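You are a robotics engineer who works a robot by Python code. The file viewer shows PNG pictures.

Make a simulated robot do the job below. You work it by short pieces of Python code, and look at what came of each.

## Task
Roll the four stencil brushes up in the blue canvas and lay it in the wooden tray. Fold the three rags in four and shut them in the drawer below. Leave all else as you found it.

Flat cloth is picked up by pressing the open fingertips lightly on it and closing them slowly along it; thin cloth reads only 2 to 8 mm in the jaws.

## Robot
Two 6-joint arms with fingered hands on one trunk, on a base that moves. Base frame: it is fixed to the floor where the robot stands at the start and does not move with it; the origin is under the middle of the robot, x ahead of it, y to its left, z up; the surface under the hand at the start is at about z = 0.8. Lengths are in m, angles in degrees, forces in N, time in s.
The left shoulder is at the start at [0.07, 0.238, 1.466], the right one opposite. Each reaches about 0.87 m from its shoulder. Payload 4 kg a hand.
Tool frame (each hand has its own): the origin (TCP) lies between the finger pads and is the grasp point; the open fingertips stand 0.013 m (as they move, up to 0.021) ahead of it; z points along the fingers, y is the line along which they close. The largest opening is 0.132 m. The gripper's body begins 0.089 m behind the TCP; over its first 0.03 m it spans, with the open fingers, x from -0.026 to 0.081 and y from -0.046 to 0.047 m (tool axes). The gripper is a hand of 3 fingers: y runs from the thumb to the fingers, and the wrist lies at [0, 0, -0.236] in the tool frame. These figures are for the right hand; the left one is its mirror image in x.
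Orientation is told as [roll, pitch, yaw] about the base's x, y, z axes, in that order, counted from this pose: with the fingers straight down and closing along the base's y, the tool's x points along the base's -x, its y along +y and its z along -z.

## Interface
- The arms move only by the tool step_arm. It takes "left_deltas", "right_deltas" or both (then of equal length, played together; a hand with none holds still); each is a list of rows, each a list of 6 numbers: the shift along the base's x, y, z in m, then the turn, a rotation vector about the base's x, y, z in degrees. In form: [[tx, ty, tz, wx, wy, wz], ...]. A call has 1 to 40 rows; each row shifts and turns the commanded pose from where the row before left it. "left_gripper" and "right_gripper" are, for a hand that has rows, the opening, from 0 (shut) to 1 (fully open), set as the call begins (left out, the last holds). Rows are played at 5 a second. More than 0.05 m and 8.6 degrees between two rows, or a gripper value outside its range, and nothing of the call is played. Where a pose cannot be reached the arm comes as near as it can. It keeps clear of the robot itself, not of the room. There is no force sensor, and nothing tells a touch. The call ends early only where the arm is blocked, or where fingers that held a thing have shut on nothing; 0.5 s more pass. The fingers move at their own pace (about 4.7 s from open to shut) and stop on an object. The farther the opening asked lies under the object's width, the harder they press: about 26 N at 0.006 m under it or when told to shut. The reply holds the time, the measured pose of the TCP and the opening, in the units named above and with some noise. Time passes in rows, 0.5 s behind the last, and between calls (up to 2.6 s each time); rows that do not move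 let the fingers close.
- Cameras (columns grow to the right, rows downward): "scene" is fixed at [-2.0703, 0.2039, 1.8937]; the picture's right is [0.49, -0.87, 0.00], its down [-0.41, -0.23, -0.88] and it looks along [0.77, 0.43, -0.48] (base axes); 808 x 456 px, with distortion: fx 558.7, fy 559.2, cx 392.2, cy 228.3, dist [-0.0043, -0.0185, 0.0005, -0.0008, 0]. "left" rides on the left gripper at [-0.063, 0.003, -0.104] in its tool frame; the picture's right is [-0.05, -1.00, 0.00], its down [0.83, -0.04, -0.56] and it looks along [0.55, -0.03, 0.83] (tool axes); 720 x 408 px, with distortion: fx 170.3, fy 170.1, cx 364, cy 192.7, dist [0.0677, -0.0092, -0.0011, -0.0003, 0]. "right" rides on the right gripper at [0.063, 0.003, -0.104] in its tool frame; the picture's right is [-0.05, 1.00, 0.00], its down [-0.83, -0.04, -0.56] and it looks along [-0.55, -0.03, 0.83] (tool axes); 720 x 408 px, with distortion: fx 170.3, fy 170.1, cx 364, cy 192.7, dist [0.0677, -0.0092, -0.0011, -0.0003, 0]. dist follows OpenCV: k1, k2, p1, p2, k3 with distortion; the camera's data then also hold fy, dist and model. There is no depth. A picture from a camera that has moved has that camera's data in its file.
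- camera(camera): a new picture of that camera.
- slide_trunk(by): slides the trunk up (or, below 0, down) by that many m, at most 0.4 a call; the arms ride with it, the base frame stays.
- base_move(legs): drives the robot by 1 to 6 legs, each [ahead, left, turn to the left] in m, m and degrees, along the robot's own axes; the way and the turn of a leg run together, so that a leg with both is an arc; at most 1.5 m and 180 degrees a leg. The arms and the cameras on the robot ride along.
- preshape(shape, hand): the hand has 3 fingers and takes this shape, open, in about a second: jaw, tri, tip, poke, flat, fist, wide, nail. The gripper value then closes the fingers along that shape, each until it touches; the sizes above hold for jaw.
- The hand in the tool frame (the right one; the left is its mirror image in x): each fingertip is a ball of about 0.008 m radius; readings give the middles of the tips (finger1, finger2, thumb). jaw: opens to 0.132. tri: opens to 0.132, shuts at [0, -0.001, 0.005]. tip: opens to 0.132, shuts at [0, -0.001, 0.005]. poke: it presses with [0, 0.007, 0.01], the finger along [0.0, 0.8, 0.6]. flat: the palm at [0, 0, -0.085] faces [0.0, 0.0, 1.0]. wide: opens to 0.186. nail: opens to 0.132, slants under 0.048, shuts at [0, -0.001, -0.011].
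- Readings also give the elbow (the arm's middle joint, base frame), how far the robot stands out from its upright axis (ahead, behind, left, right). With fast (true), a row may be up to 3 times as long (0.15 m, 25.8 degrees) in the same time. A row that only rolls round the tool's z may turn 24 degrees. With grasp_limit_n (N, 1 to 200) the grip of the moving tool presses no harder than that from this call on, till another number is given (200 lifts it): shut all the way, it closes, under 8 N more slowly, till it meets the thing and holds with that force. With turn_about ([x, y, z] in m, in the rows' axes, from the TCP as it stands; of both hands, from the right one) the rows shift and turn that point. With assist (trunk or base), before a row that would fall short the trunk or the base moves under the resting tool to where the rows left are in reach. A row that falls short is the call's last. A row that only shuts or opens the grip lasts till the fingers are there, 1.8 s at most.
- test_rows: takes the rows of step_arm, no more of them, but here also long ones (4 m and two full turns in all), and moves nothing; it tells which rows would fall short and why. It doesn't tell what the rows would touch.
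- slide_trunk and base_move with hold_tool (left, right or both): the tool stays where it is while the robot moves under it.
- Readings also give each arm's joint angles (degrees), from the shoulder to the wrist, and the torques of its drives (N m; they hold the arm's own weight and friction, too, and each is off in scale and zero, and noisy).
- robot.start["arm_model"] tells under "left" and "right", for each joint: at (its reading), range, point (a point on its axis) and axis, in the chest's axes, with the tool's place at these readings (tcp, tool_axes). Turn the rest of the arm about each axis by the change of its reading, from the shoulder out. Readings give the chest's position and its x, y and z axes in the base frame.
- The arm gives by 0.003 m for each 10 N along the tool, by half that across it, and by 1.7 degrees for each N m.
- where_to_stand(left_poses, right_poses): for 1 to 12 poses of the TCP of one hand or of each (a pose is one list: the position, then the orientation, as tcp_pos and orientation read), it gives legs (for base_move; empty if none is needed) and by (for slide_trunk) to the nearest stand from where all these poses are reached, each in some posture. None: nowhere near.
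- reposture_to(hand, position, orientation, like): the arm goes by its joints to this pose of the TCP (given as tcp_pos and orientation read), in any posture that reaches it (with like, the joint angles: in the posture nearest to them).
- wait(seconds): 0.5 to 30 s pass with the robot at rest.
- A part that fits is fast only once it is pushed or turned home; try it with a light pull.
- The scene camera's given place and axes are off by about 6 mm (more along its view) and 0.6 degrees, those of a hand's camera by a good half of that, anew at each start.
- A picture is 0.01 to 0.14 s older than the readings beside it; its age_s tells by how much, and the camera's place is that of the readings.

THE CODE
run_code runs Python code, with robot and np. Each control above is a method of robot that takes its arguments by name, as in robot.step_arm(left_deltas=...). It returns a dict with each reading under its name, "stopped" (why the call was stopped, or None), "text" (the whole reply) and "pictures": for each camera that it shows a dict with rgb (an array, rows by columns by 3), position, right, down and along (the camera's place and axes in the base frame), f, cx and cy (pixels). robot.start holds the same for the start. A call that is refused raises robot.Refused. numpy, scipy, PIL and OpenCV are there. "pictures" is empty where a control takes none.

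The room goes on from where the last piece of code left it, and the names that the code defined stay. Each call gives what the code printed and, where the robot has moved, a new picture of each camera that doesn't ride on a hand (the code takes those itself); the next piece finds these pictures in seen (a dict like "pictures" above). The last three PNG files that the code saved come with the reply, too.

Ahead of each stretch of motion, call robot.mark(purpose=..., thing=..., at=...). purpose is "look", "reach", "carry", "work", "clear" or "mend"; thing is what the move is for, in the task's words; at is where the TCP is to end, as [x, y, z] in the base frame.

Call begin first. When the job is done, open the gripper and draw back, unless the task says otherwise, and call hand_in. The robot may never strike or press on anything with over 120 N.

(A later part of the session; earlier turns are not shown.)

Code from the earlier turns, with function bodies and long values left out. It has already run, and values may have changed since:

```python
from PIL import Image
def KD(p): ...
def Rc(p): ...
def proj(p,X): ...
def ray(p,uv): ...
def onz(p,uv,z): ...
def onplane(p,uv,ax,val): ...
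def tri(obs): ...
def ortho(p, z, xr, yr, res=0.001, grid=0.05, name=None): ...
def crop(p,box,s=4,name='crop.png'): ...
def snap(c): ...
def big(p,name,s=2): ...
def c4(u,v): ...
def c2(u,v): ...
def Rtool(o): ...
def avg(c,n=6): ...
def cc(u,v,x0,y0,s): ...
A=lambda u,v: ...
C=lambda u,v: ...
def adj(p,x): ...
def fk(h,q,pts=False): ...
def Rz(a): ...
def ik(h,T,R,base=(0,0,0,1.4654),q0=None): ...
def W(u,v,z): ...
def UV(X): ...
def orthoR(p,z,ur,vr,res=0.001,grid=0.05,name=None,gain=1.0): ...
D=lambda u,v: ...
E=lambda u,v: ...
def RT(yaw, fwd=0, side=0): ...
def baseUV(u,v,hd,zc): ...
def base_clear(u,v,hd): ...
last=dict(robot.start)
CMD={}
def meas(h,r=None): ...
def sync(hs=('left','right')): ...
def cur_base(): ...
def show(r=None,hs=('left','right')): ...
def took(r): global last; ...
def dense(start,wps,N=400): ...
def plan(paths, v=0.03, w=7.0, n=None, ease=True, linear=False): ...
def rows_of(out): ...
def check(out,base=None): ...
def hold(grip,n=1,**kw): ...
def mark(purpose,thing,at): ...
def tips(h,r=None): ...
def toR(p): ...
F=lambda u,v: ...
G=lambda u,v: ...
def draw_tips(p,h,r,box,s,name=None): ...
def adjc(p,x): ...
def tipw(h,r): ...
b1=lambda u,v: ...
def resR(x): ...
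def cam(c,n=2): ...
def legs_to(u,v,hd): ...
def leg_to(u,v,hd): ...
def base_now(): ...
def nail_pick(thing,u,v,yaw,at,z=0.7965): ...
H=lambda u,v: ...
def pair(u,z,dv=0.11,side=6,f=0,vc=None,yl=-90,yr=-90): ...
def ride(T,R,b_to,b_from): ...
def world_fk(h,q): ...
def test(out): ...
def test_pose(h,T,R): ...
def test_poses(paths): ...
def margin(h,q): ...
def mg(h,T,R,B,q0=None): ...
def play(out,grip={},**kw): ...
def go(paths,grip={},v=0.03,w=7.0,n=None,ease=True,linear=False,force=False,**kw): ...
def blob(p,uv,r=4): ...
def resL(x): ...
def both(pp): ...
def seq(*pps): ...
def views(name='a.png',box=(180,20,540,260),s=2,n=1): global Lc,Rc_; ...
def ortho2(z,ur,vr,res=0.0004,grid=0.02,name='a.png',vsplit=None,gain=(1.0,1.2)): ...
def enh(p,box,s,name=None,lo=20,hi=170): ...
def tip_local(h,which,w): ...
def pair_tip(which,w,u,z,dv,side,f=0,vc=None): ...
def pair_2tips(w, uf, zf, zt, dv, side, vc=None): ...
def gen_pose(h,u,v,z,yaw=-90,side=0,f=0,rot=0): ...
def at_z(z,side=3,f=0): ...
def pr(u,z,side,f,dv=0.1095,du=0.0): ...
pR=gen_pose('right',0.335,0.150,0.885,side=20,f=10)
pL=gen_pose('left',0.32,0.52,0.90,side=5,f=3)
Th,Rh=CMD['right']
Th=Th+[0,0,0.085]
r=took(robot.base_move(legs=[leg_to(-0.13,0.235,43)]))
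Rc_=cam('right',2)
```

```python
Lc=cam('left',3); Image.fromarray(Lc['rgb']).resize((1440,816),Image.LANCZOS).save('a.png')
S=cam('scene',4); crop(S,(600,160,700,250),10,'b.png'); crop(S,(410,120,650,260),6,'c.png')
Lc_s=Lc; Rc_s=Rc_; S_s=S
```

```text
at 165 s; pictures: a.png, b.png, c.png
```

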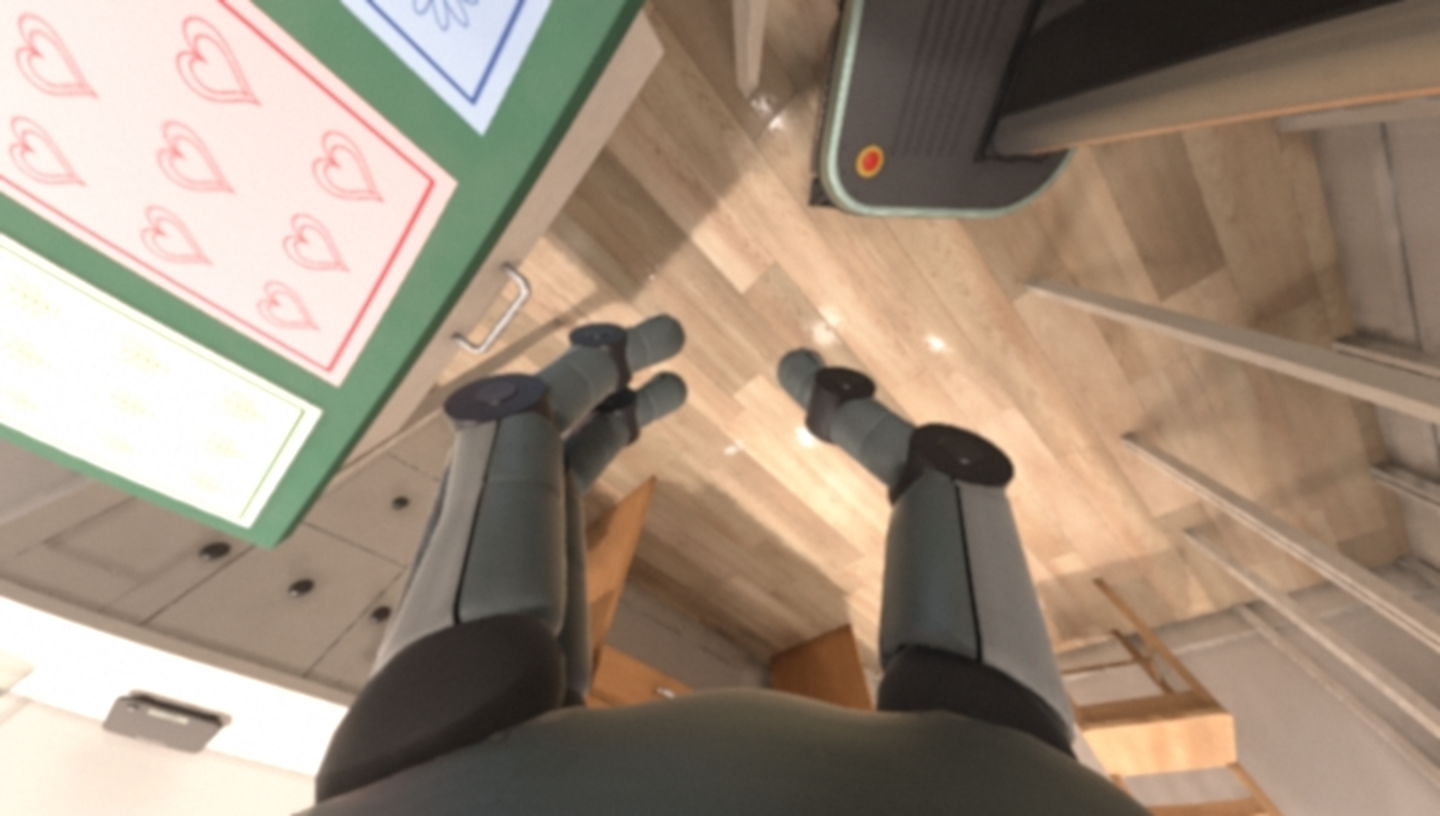

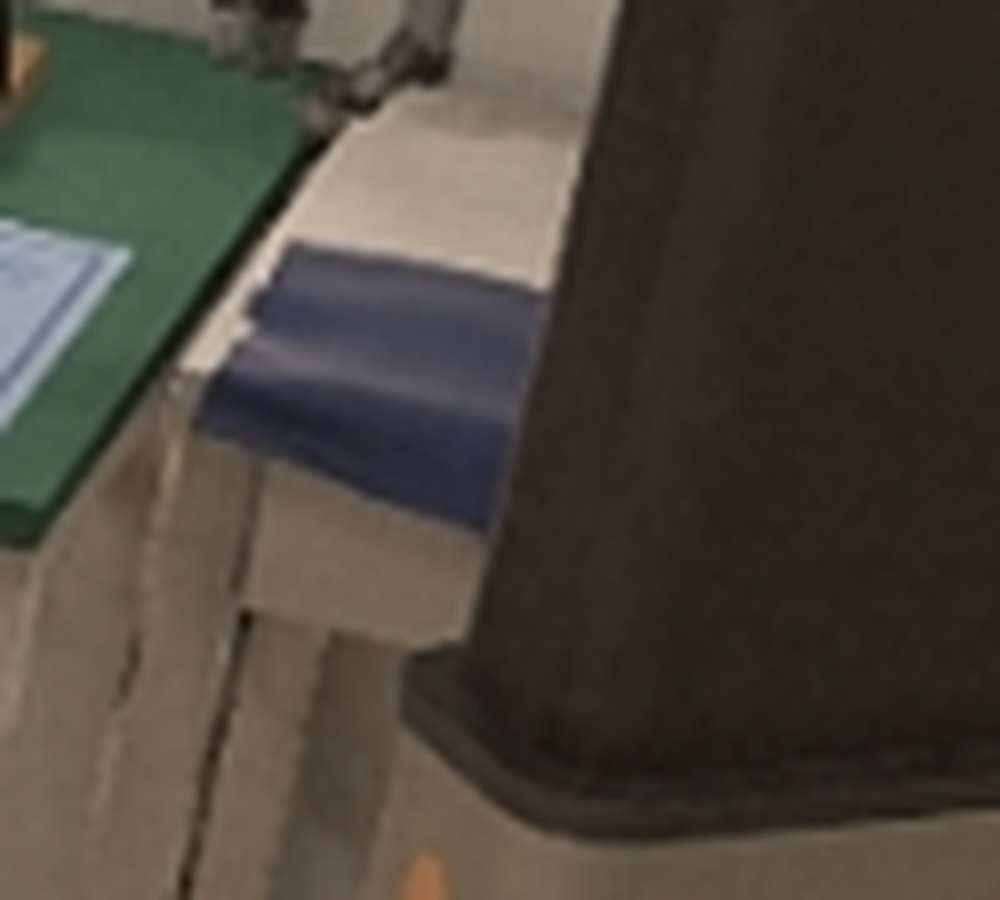

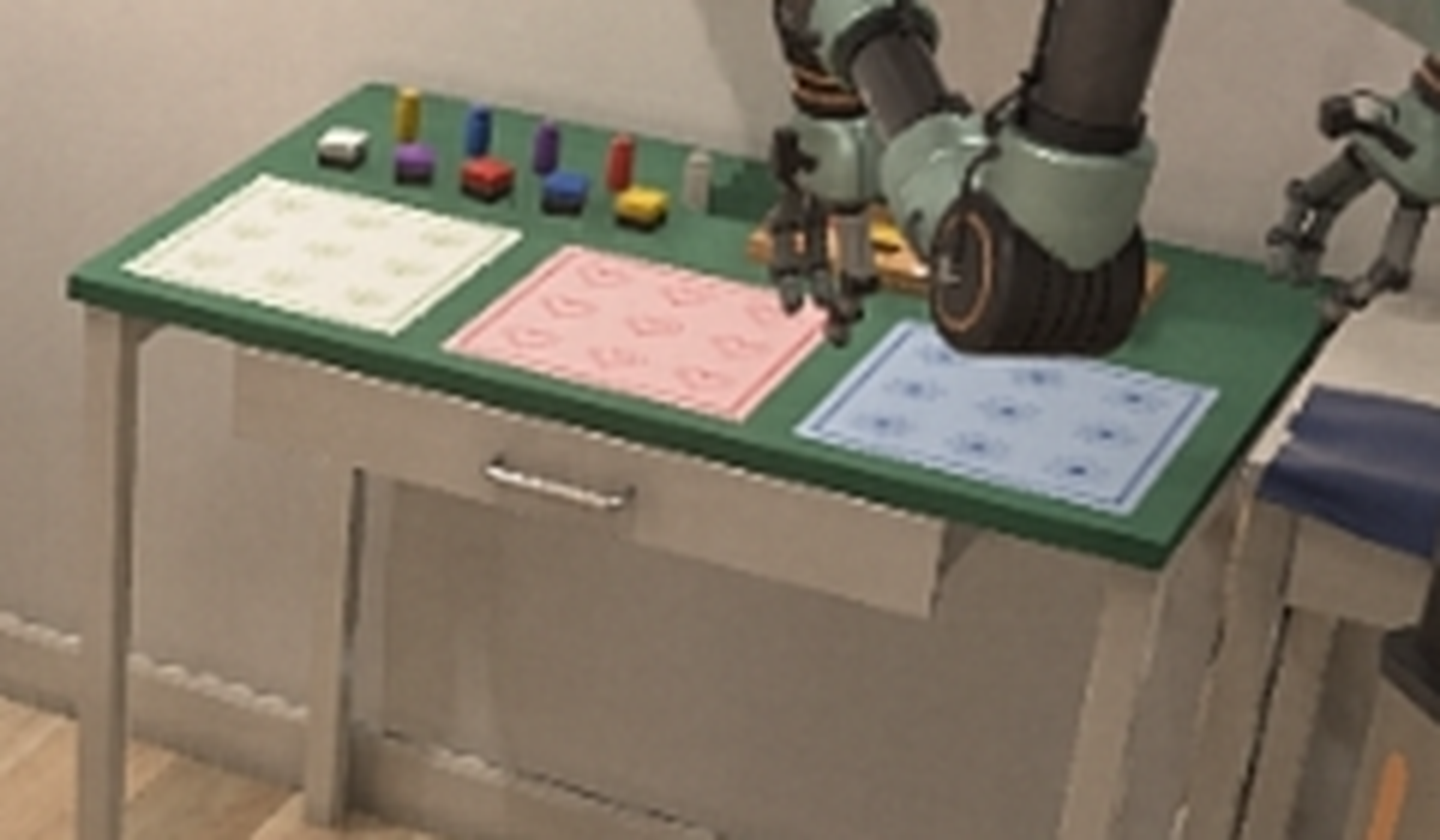

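```python
print('notch',UV(onz(S_s,(625,192.2),0.805)),UV(onz(S_s,(629,184.2),0.812)))
mark('reach','rolled blue canvas',W(0.394,0.293,0.80))
r=took(robot.preshape(shape='nail',hand='right'))
go({'right':[gen_pose('right',0.394,0.293,0.865,rot=-3.2)]},grip={'right':0.098},v=0.03,w=7)
print(tips('right'))
Rc_=cam('right',3); crop(Rc_,(120,0,600,330),3,'a.png')
orthoR(Rc_,0.812,(0.26,0.52),(0.12,0.47),0.0004,0.02,'b.png',1.5)
```

```text
notch [0.3616 0.4224 0.805 ] [0.4421 0.4253 0.812 ]
check right rows 10 min margin 5.4 worst err 0.0000 q end [  3.  11.   0.  83.  11. -86.  45.]
t 168.3 stopped None base [-0.1149, 0.24, 38.5] chest z 1.4651
right uvz [0.3941 0.2926 0.8657] err mm [ 0.1 -0.4  0.7] rot err [0.  0.1 0.2] w 0.0963 q [2.2, 11.6, 0.0, 83.9, 11.7, -86.2, 44.7] tq [8.0, 3.66, -0.24, 6.72, 0.08, 0.07, 0.02]
[[0.452  0.3019 0.861 ]
 [0.4504 0.2778 0.8601]
 [0.3362 0.2959 0.8617]]
at 168 s; pictures: scene, a.png, b.png
```

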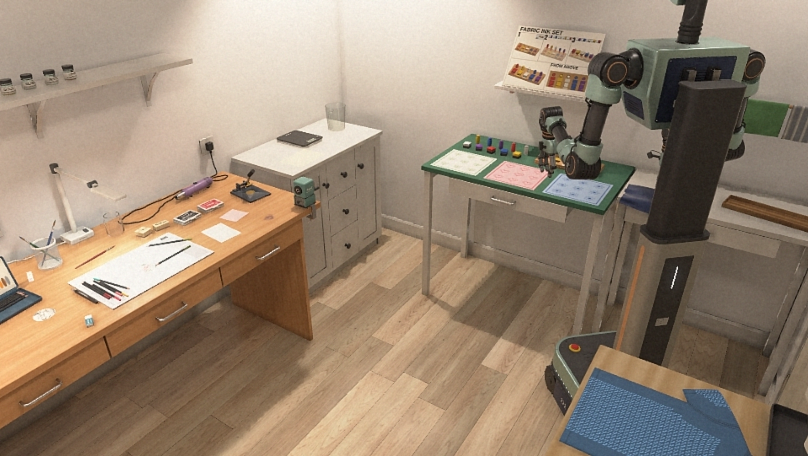

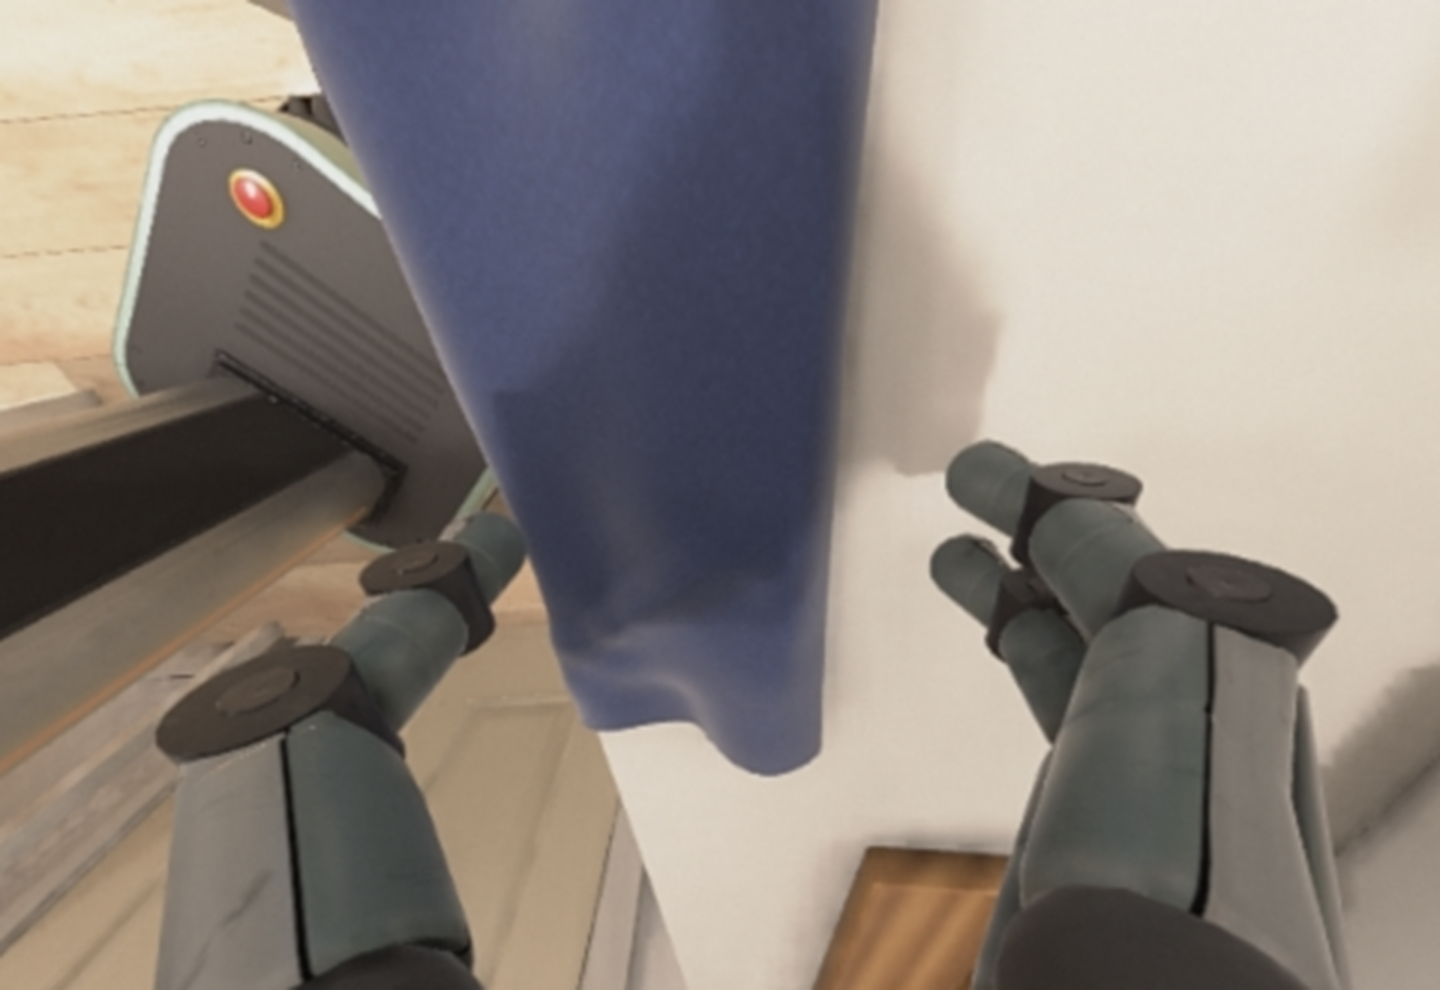

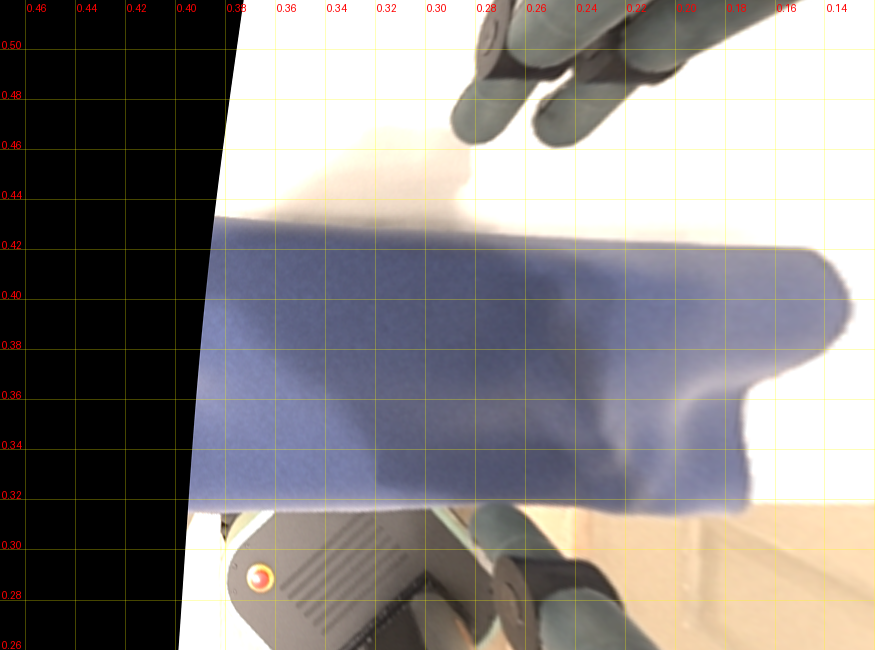

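```python
UB,VB,RB=0.396,0.293,-3.2
go({'right':[gen_pose('right',UB,VB,0.8135,rot=RB)]},v=0.016)
print(tips('right'))
go({'right':[gen_pose('right',UB,VB,0.8125,rot=RB),gen_pose('right',UB,VB,0.8045,rot=RB)]},grip={'right':0.062},v=0.0022,ease=False,linear=True,n=6,grasp_limit_n=10)
print(tips('right'))
Rc_=cam('right',2); crop(Rc_,(120,0,600,330),3,'a.png')
```

```text
check right rows 6 min margin 20.9 worst err 0.0000 q end [  6.   9.   0.  70.   9. -76.  43.]
t 170.0 stopped None base [-0.1149, 0.24, 38.5] chest z 1.4651
right uvz [0.3954 0.2931 0.8134] err mm [-0.6  0.1 -0.1] rot err [-0.  -0.   0.3] w 0.0963 q [5.0, 9.9, 0.0, 71.2, 10.2, -76.3, 42.5] tq [8.36, 2.86, -0.23, 6.19, -0.02, 0.06, 0.06]
[[0.4534 0.3025 0.8088]
 [0.4518 0.2784 0.8079]
 [0.3375 0.2963 0.8093]]
check right rows 6 min margin 20.7 worst err 0.0000 q end [  6.   9.   0.  68.   9. -74.  42.]
t 171.7 stopped None base [-0.1149, 0.24, 38.5] chest z 1.4651
right uvz [0.3953 0.2942 0.8077] err mm [-0.7  1.2  3.2] rot err [0.  0.6 0.3] w 0.0619 q [6.0, 9.8, 0.0, 68.7, 10.6, -75.4, 42.0] tq [6.61, 3.29, -0.15, 3.91, -0.44, 0.65, 0.06]
[[0.4283 0.3042 0.8091]
 [0.4265 0.2807 0.8093]
 [0.363  0.2957 0.8108]]
at 172 s; pictures: scene, a.png
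```

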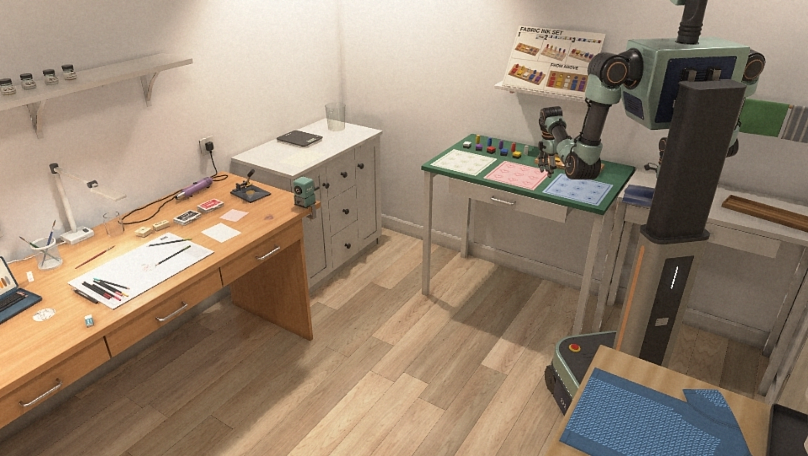

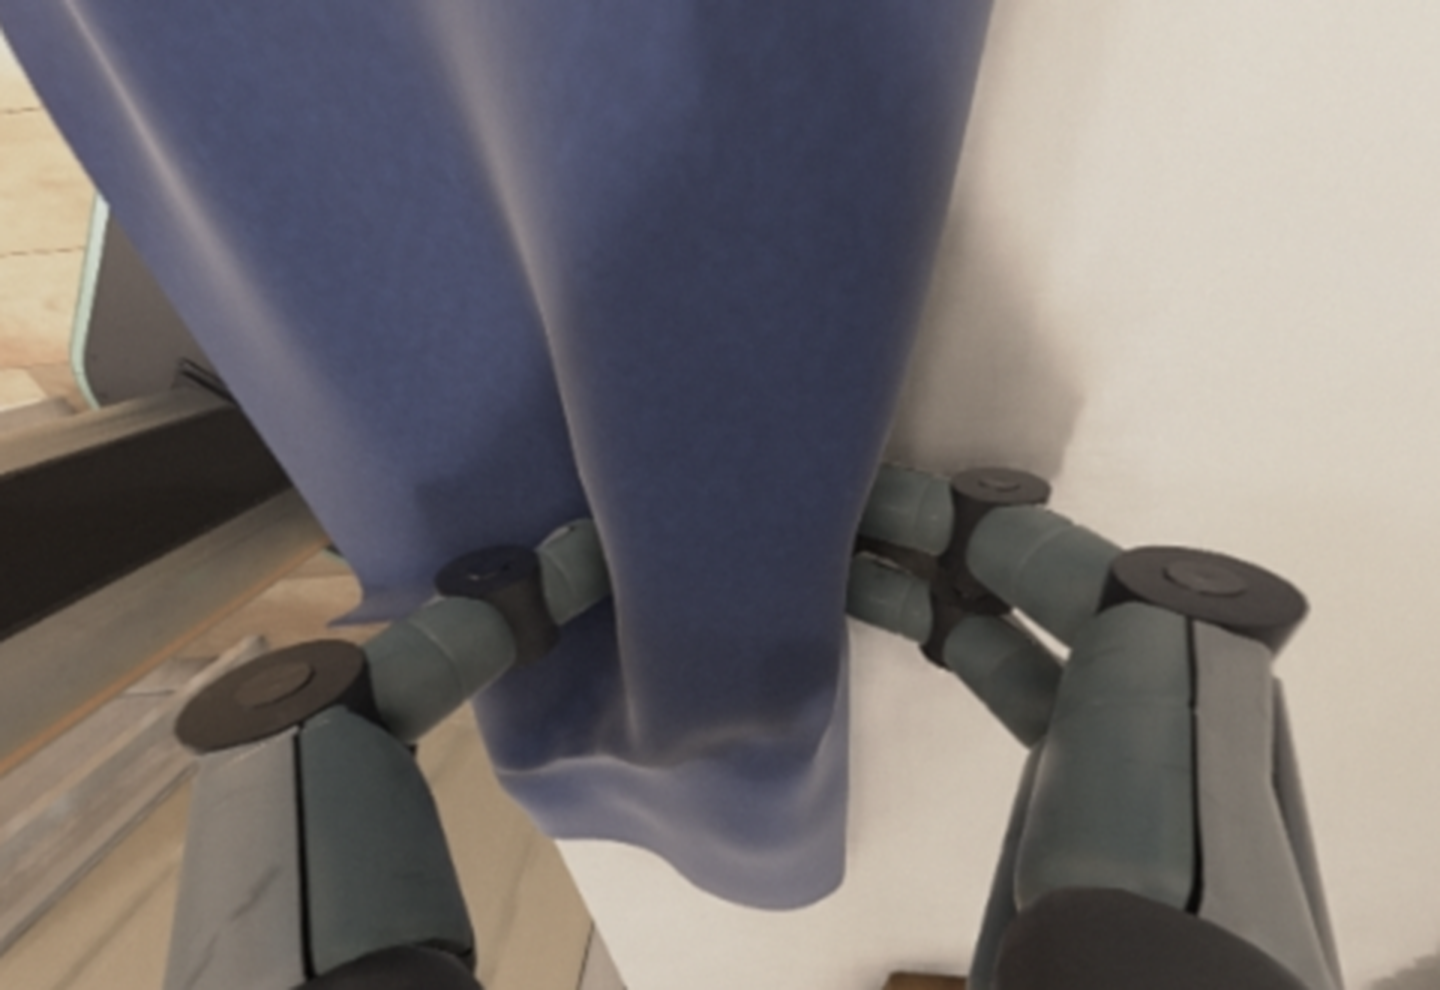

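```python
go({'right':[gen_pose('right',UB,VB,0.7985,rot=RB)]},grip={'right':0.044},v=0.002,ease=False,linear=True,n=4,grasp_limit_n=10)
print(tips('right'))
Rc_=cam('right',2); crop(Rc_,(120,0,600,330),3,'a.png')
```

```text
check right rows 4 min margin 20.5 worst err 0.0000 q end [  7.   9.   0.  66.   9. -73.  42.]
t 173.6 stopped None base [-0.1149, 0.24, 38.5] chest z 1.4651
right uvz [0.3954 0.2928 0.7985] err mm [-0.6 -0.2  0. ] rot err [0.  0.1 0.3] w 0.0381 q [6.1, 9.5, 0.0, 67.0, 9.9, -73.3, 41.9] tq [8.89, 2.92, -0.21, 5.73, -0.04, 0.08, 0.01]
[[0.4223 0.3031 0.8096]
 [0.4207 0.2793 0.8095]
 [0.3674 0.295  0.8105]]
at 174 s; pictures: scene, a.png
```

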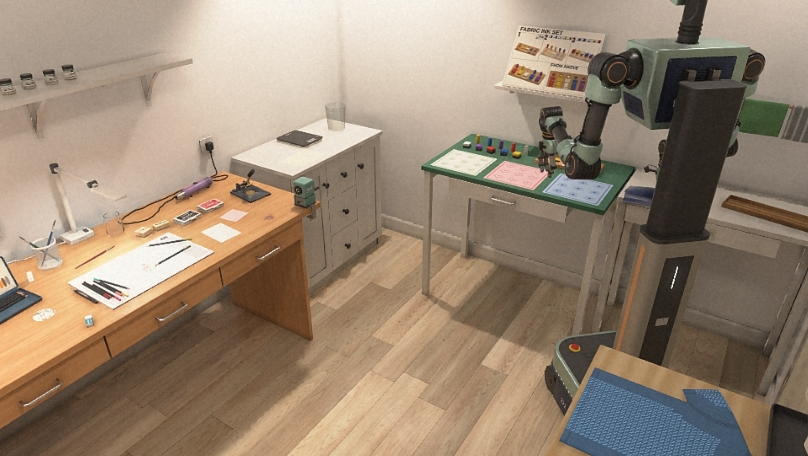

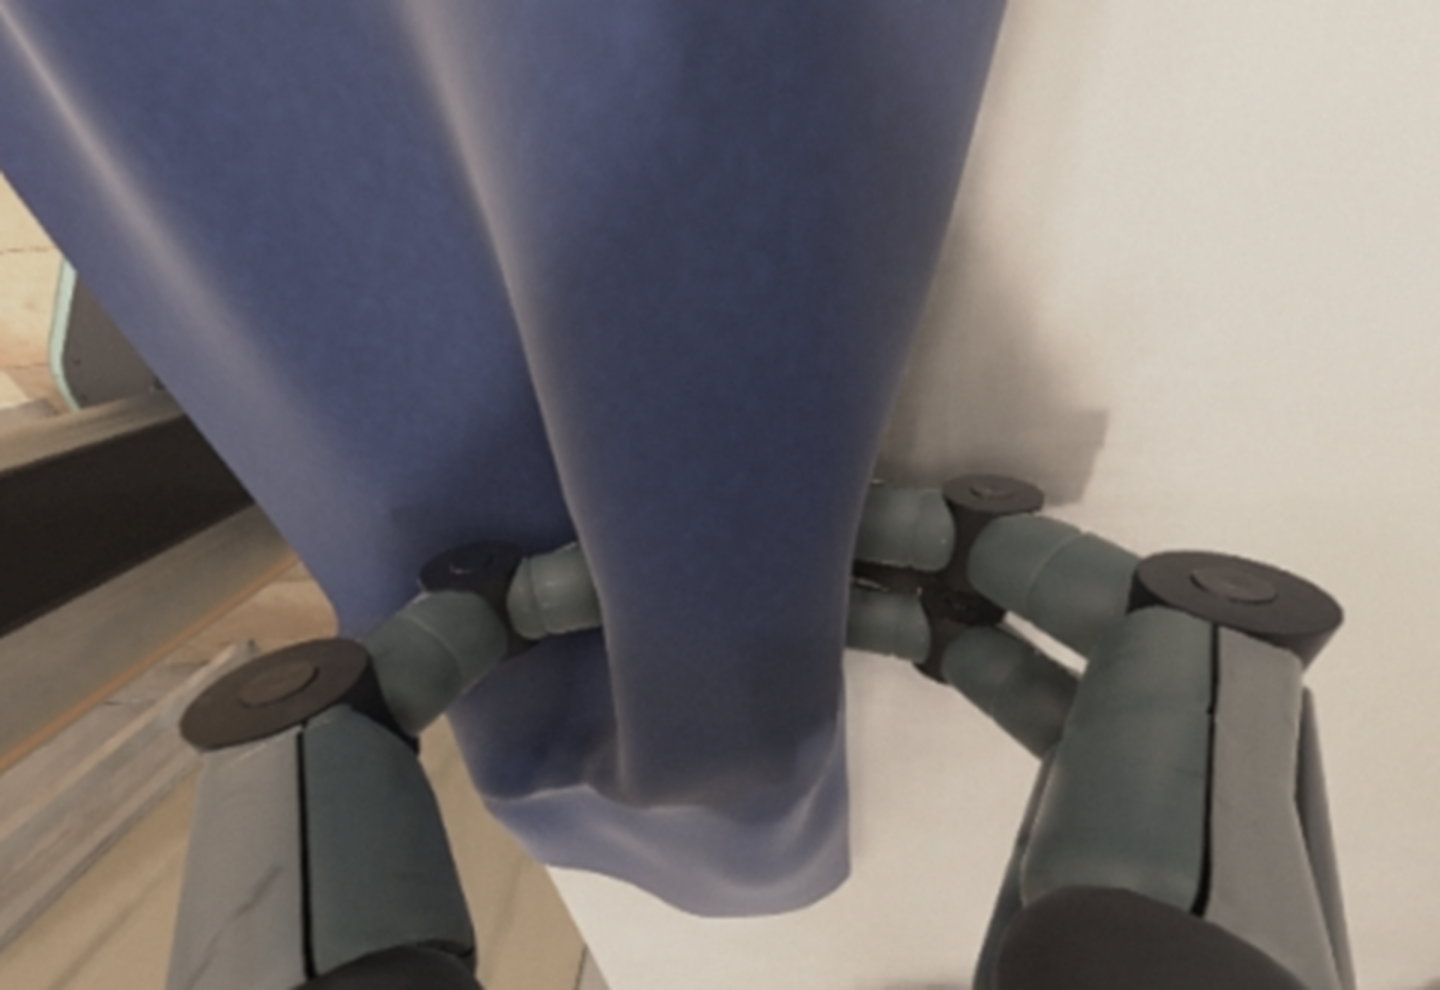

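```python
go({'right':[gen_pose('right',UB,VB,0.797,rot=RB)]},grip={'right':0.0},v=0.002,ease=False,linear=True,n=6,grasp_limit_n=10)
print(tips('right')); print(last['text'][:600])
Rc_=cam('right',2); crop(Rc_,(120,0,600,330),3,'a.png')
```

```text
check right rows 6 min margin 20.5 worst err 0.0000 q end [  7.   9.   0.  66.   9. -73.  42.]
t 176.4 stopped None base [-0.1149, 0.24, 38.5] chest z 1.4652
right uvz [0.3953 0.2929 0.7981] err mm [-0.7 -0.1  1.1] rot err [0.  0.  0.3] w 0.0347 q [6.1, 9.5, 0.0, 66.9, 9.8, -73.2, 41.9] tq [8.26, 2.81, -0.18, 5.53, 0.08, -0.1, 0.03]
[[0.4207 0.3035 0.8084]
 [0.4193 0.279  0.8085]
 [0.3683 0.2941 0.8101]]
t: 176.4
left_tcp_pos: [0.0409, 0.6721, 0.985]
left_orientation: [2.8, -5.0, -51.5]
left_grip_width: 0.0325
left_shape: jaw
left_fingertips: [[-0.0117, 0.0239, 0.0049], [0.012, 0.0242, 0.0046], [-0.0007, -0.0261, 0.004]]
left_joint angles: [-5.5, 5.8, 0.0, 114.9, 11.2, -106.0, 4.1]
left_joint torques: [6.11, 1.65, 0.29, 5.34, 0.18, -0.02, 0.09]
left_elbow: [-0.229, 0.496, 1.145]
right_tcp_pos: [0.4161, 0.2624, 0.7981]
right_orientation: [0.0, 0.0, -97.2]
right_grip_width: 0.0347
right_shape: nail
right_fingertips: [[0.0119, 0.0249, -0.0103], [-0.0126, 0.0247, -0.0104], [-0.0001, -0.027, -0.012
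at 176 s; pictures: scene, a.png
```

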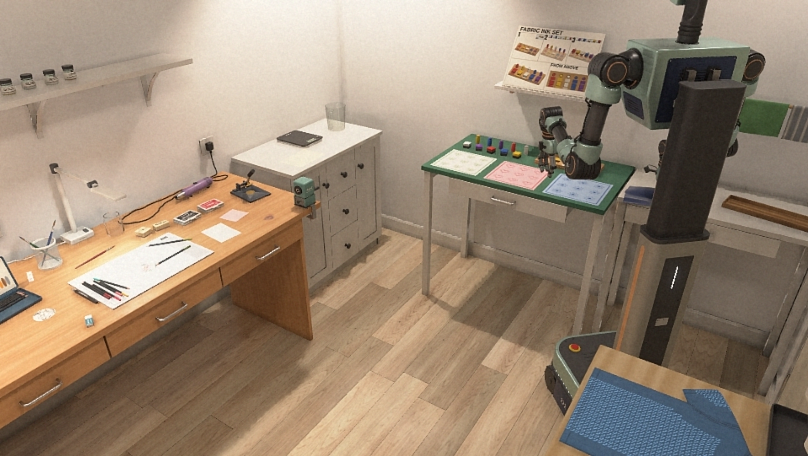

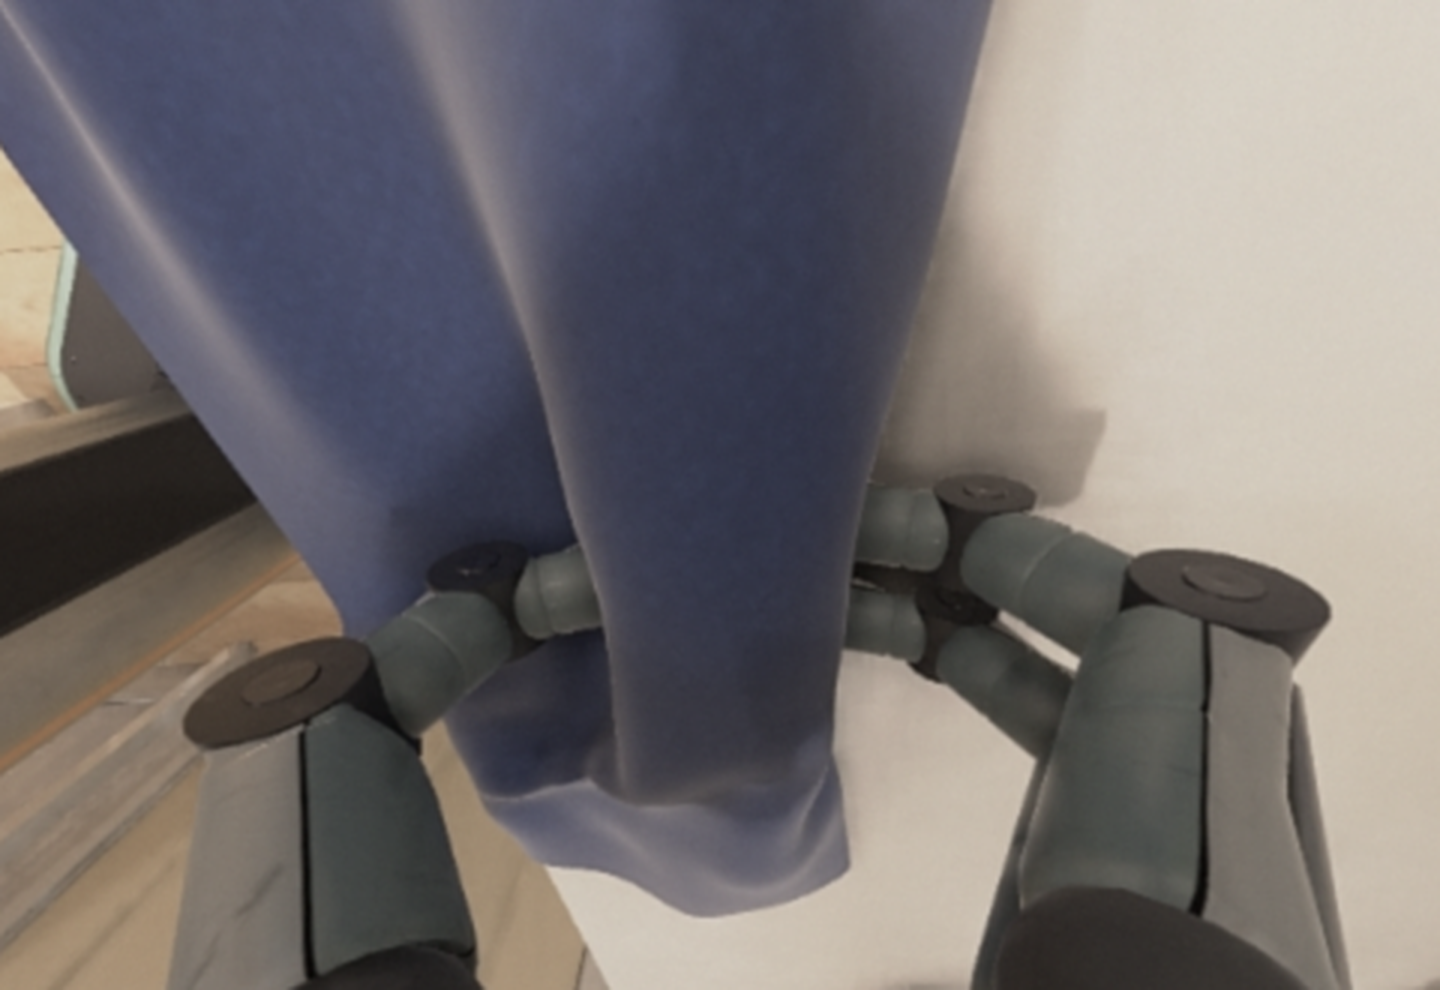

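```python
mark('carry','rolled blue canvas with the brushes',W(0.468,-0.138,0.805))
go({'right':[gen_pose('right',UB+0.002,VB,0.83,rot=RB)]},v=0.007)
print(tips('right'))
Rc_=cam('right',2); crop(Rc_,(120,0,600,330),3,'a.png')
S=cam('scene',3); crop(S,(600,160,700,250),9,'b.png')
```

```text
check right rows 7 min margin 20.5 worst err 0.0001 q end [  5.  10.   0.  74.  10. -79.  43.]
t 178.1 stopped None base [-0.1149, 0.24, 38.5] chest z 1.4651
right uvz [0.3977 0.2924 0.8305] err mm [-0.3 -0.6  0.5] rot err [0.  0.  0.3] w 0.0342 q [4.2, 10.6, 0.0, 75.2, 10.8, -79.5, 43.1] tq [8.8, 4.02, -0.18, 6.26, 0.08, -0.04, 0.03]
[[0.4232 0.3031 0.8408]
 [0.4217 0.2786 0.8409]
 [0.3707 0.2937 0.8425]]
at 178 s; pictures: scene, a.png, b.png
```

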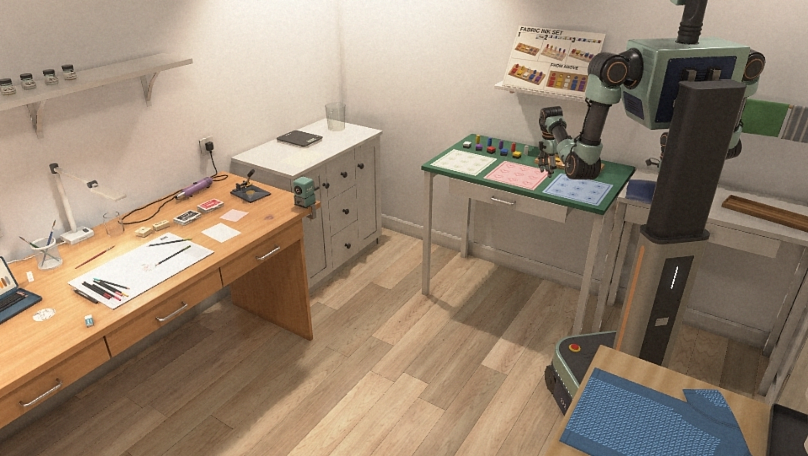

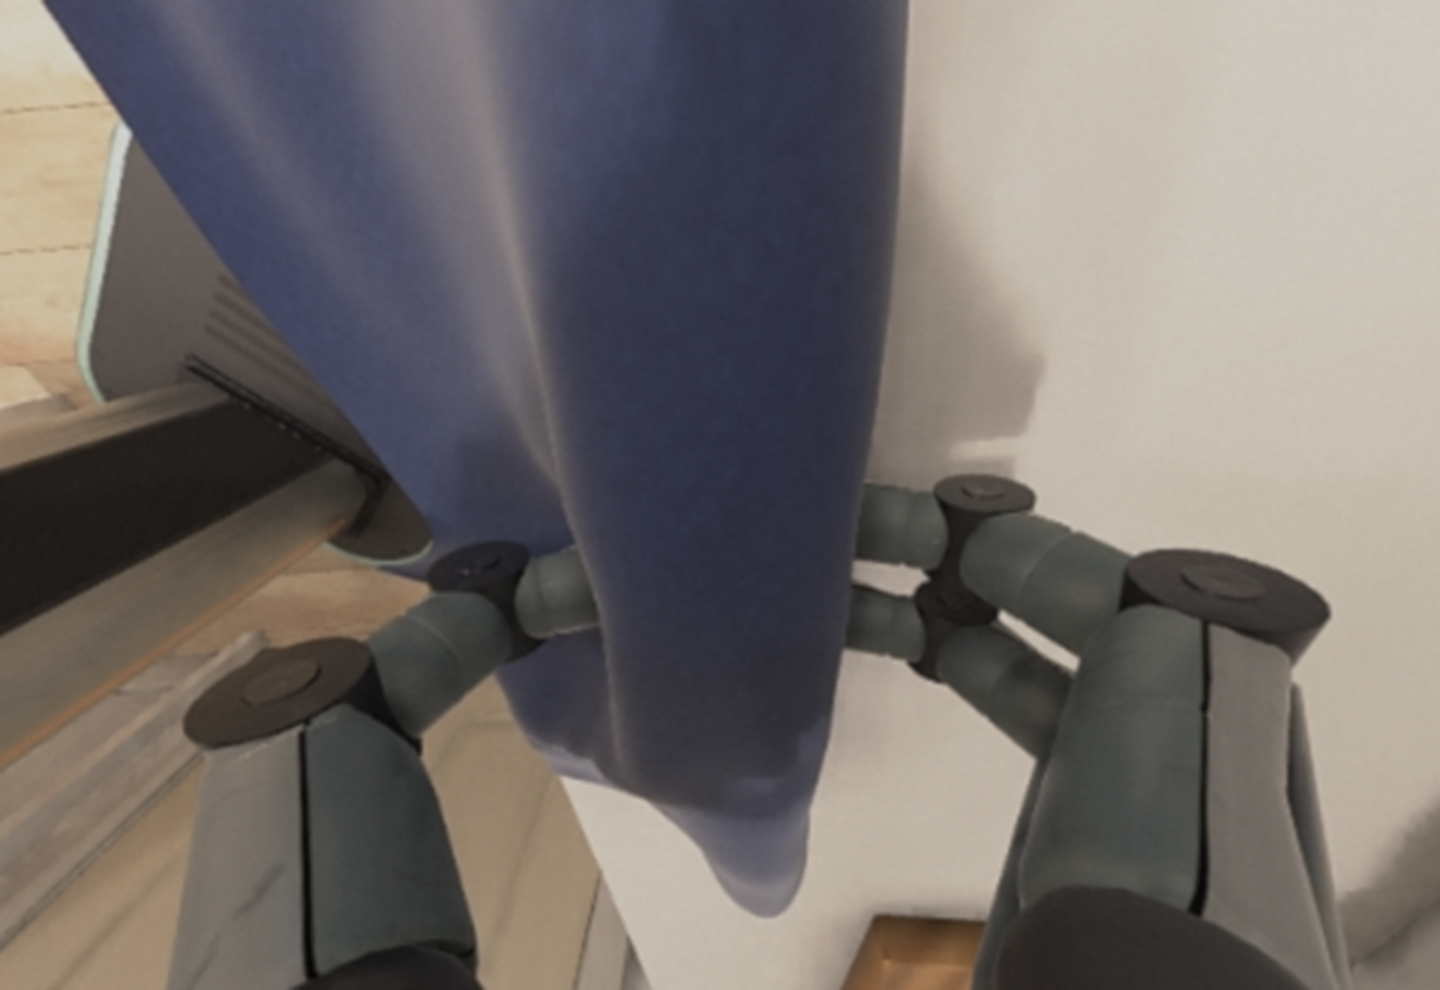

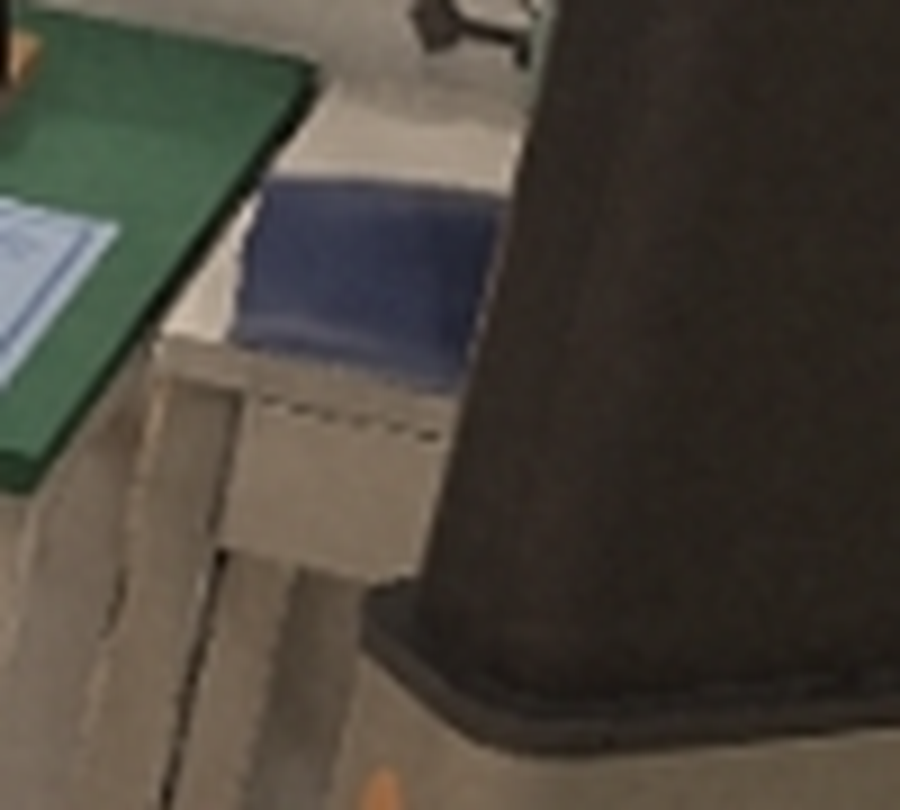

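```python
go({'right':[gen_pose('right',0.41,0.27,0.88,rot=-4),gen_pose('right',0.465,0.10,0.905,rot=-8),gen_pose('right',0.505,-0.145,0.90,rot=-11.5)]},v=0.024)
print(tips('right'))
Rc_=cam('right',3); crop(Rc_,(120,0,600,360),3,'a.png')
S=cam('scene',4); crop(S,(690,130,808,260),8,'b.png')
orthoR(Rc_,0.82,(0.36,0.62),(-0.38,0.08),0.0004,0.02,'c.png',1.2)
```

```text
check right rows 23 min margin 22.1 worst err 0.0001 q end [-27.  64.   0.  56.  85. -54.  16.]
t 183.3 stopped None base [-0.1149, 0.24, 38.5] chest z 1.4651
right uvz [ 0.5042 -0.1451  0.8998] err mm [-0.8 -0.1 -0.2] rot err [-0.1 -0.1  0.2] w 0.0342 q [-27.7, 64.3, 0.0, 56.0, 85.7, -52.9, 15.2] tq [1.54, 15.59, -0.17, 0.44, -0.05, 0.03, 0.06]
[[ 0.5309 -0.1383  0.9101]
 [ 0.5259 -0.1623  0.9103]
 [ 0.4777 -0.1399  0.9118]]
at 184 s; pictures: scene, a.png, b.png, c.png
```

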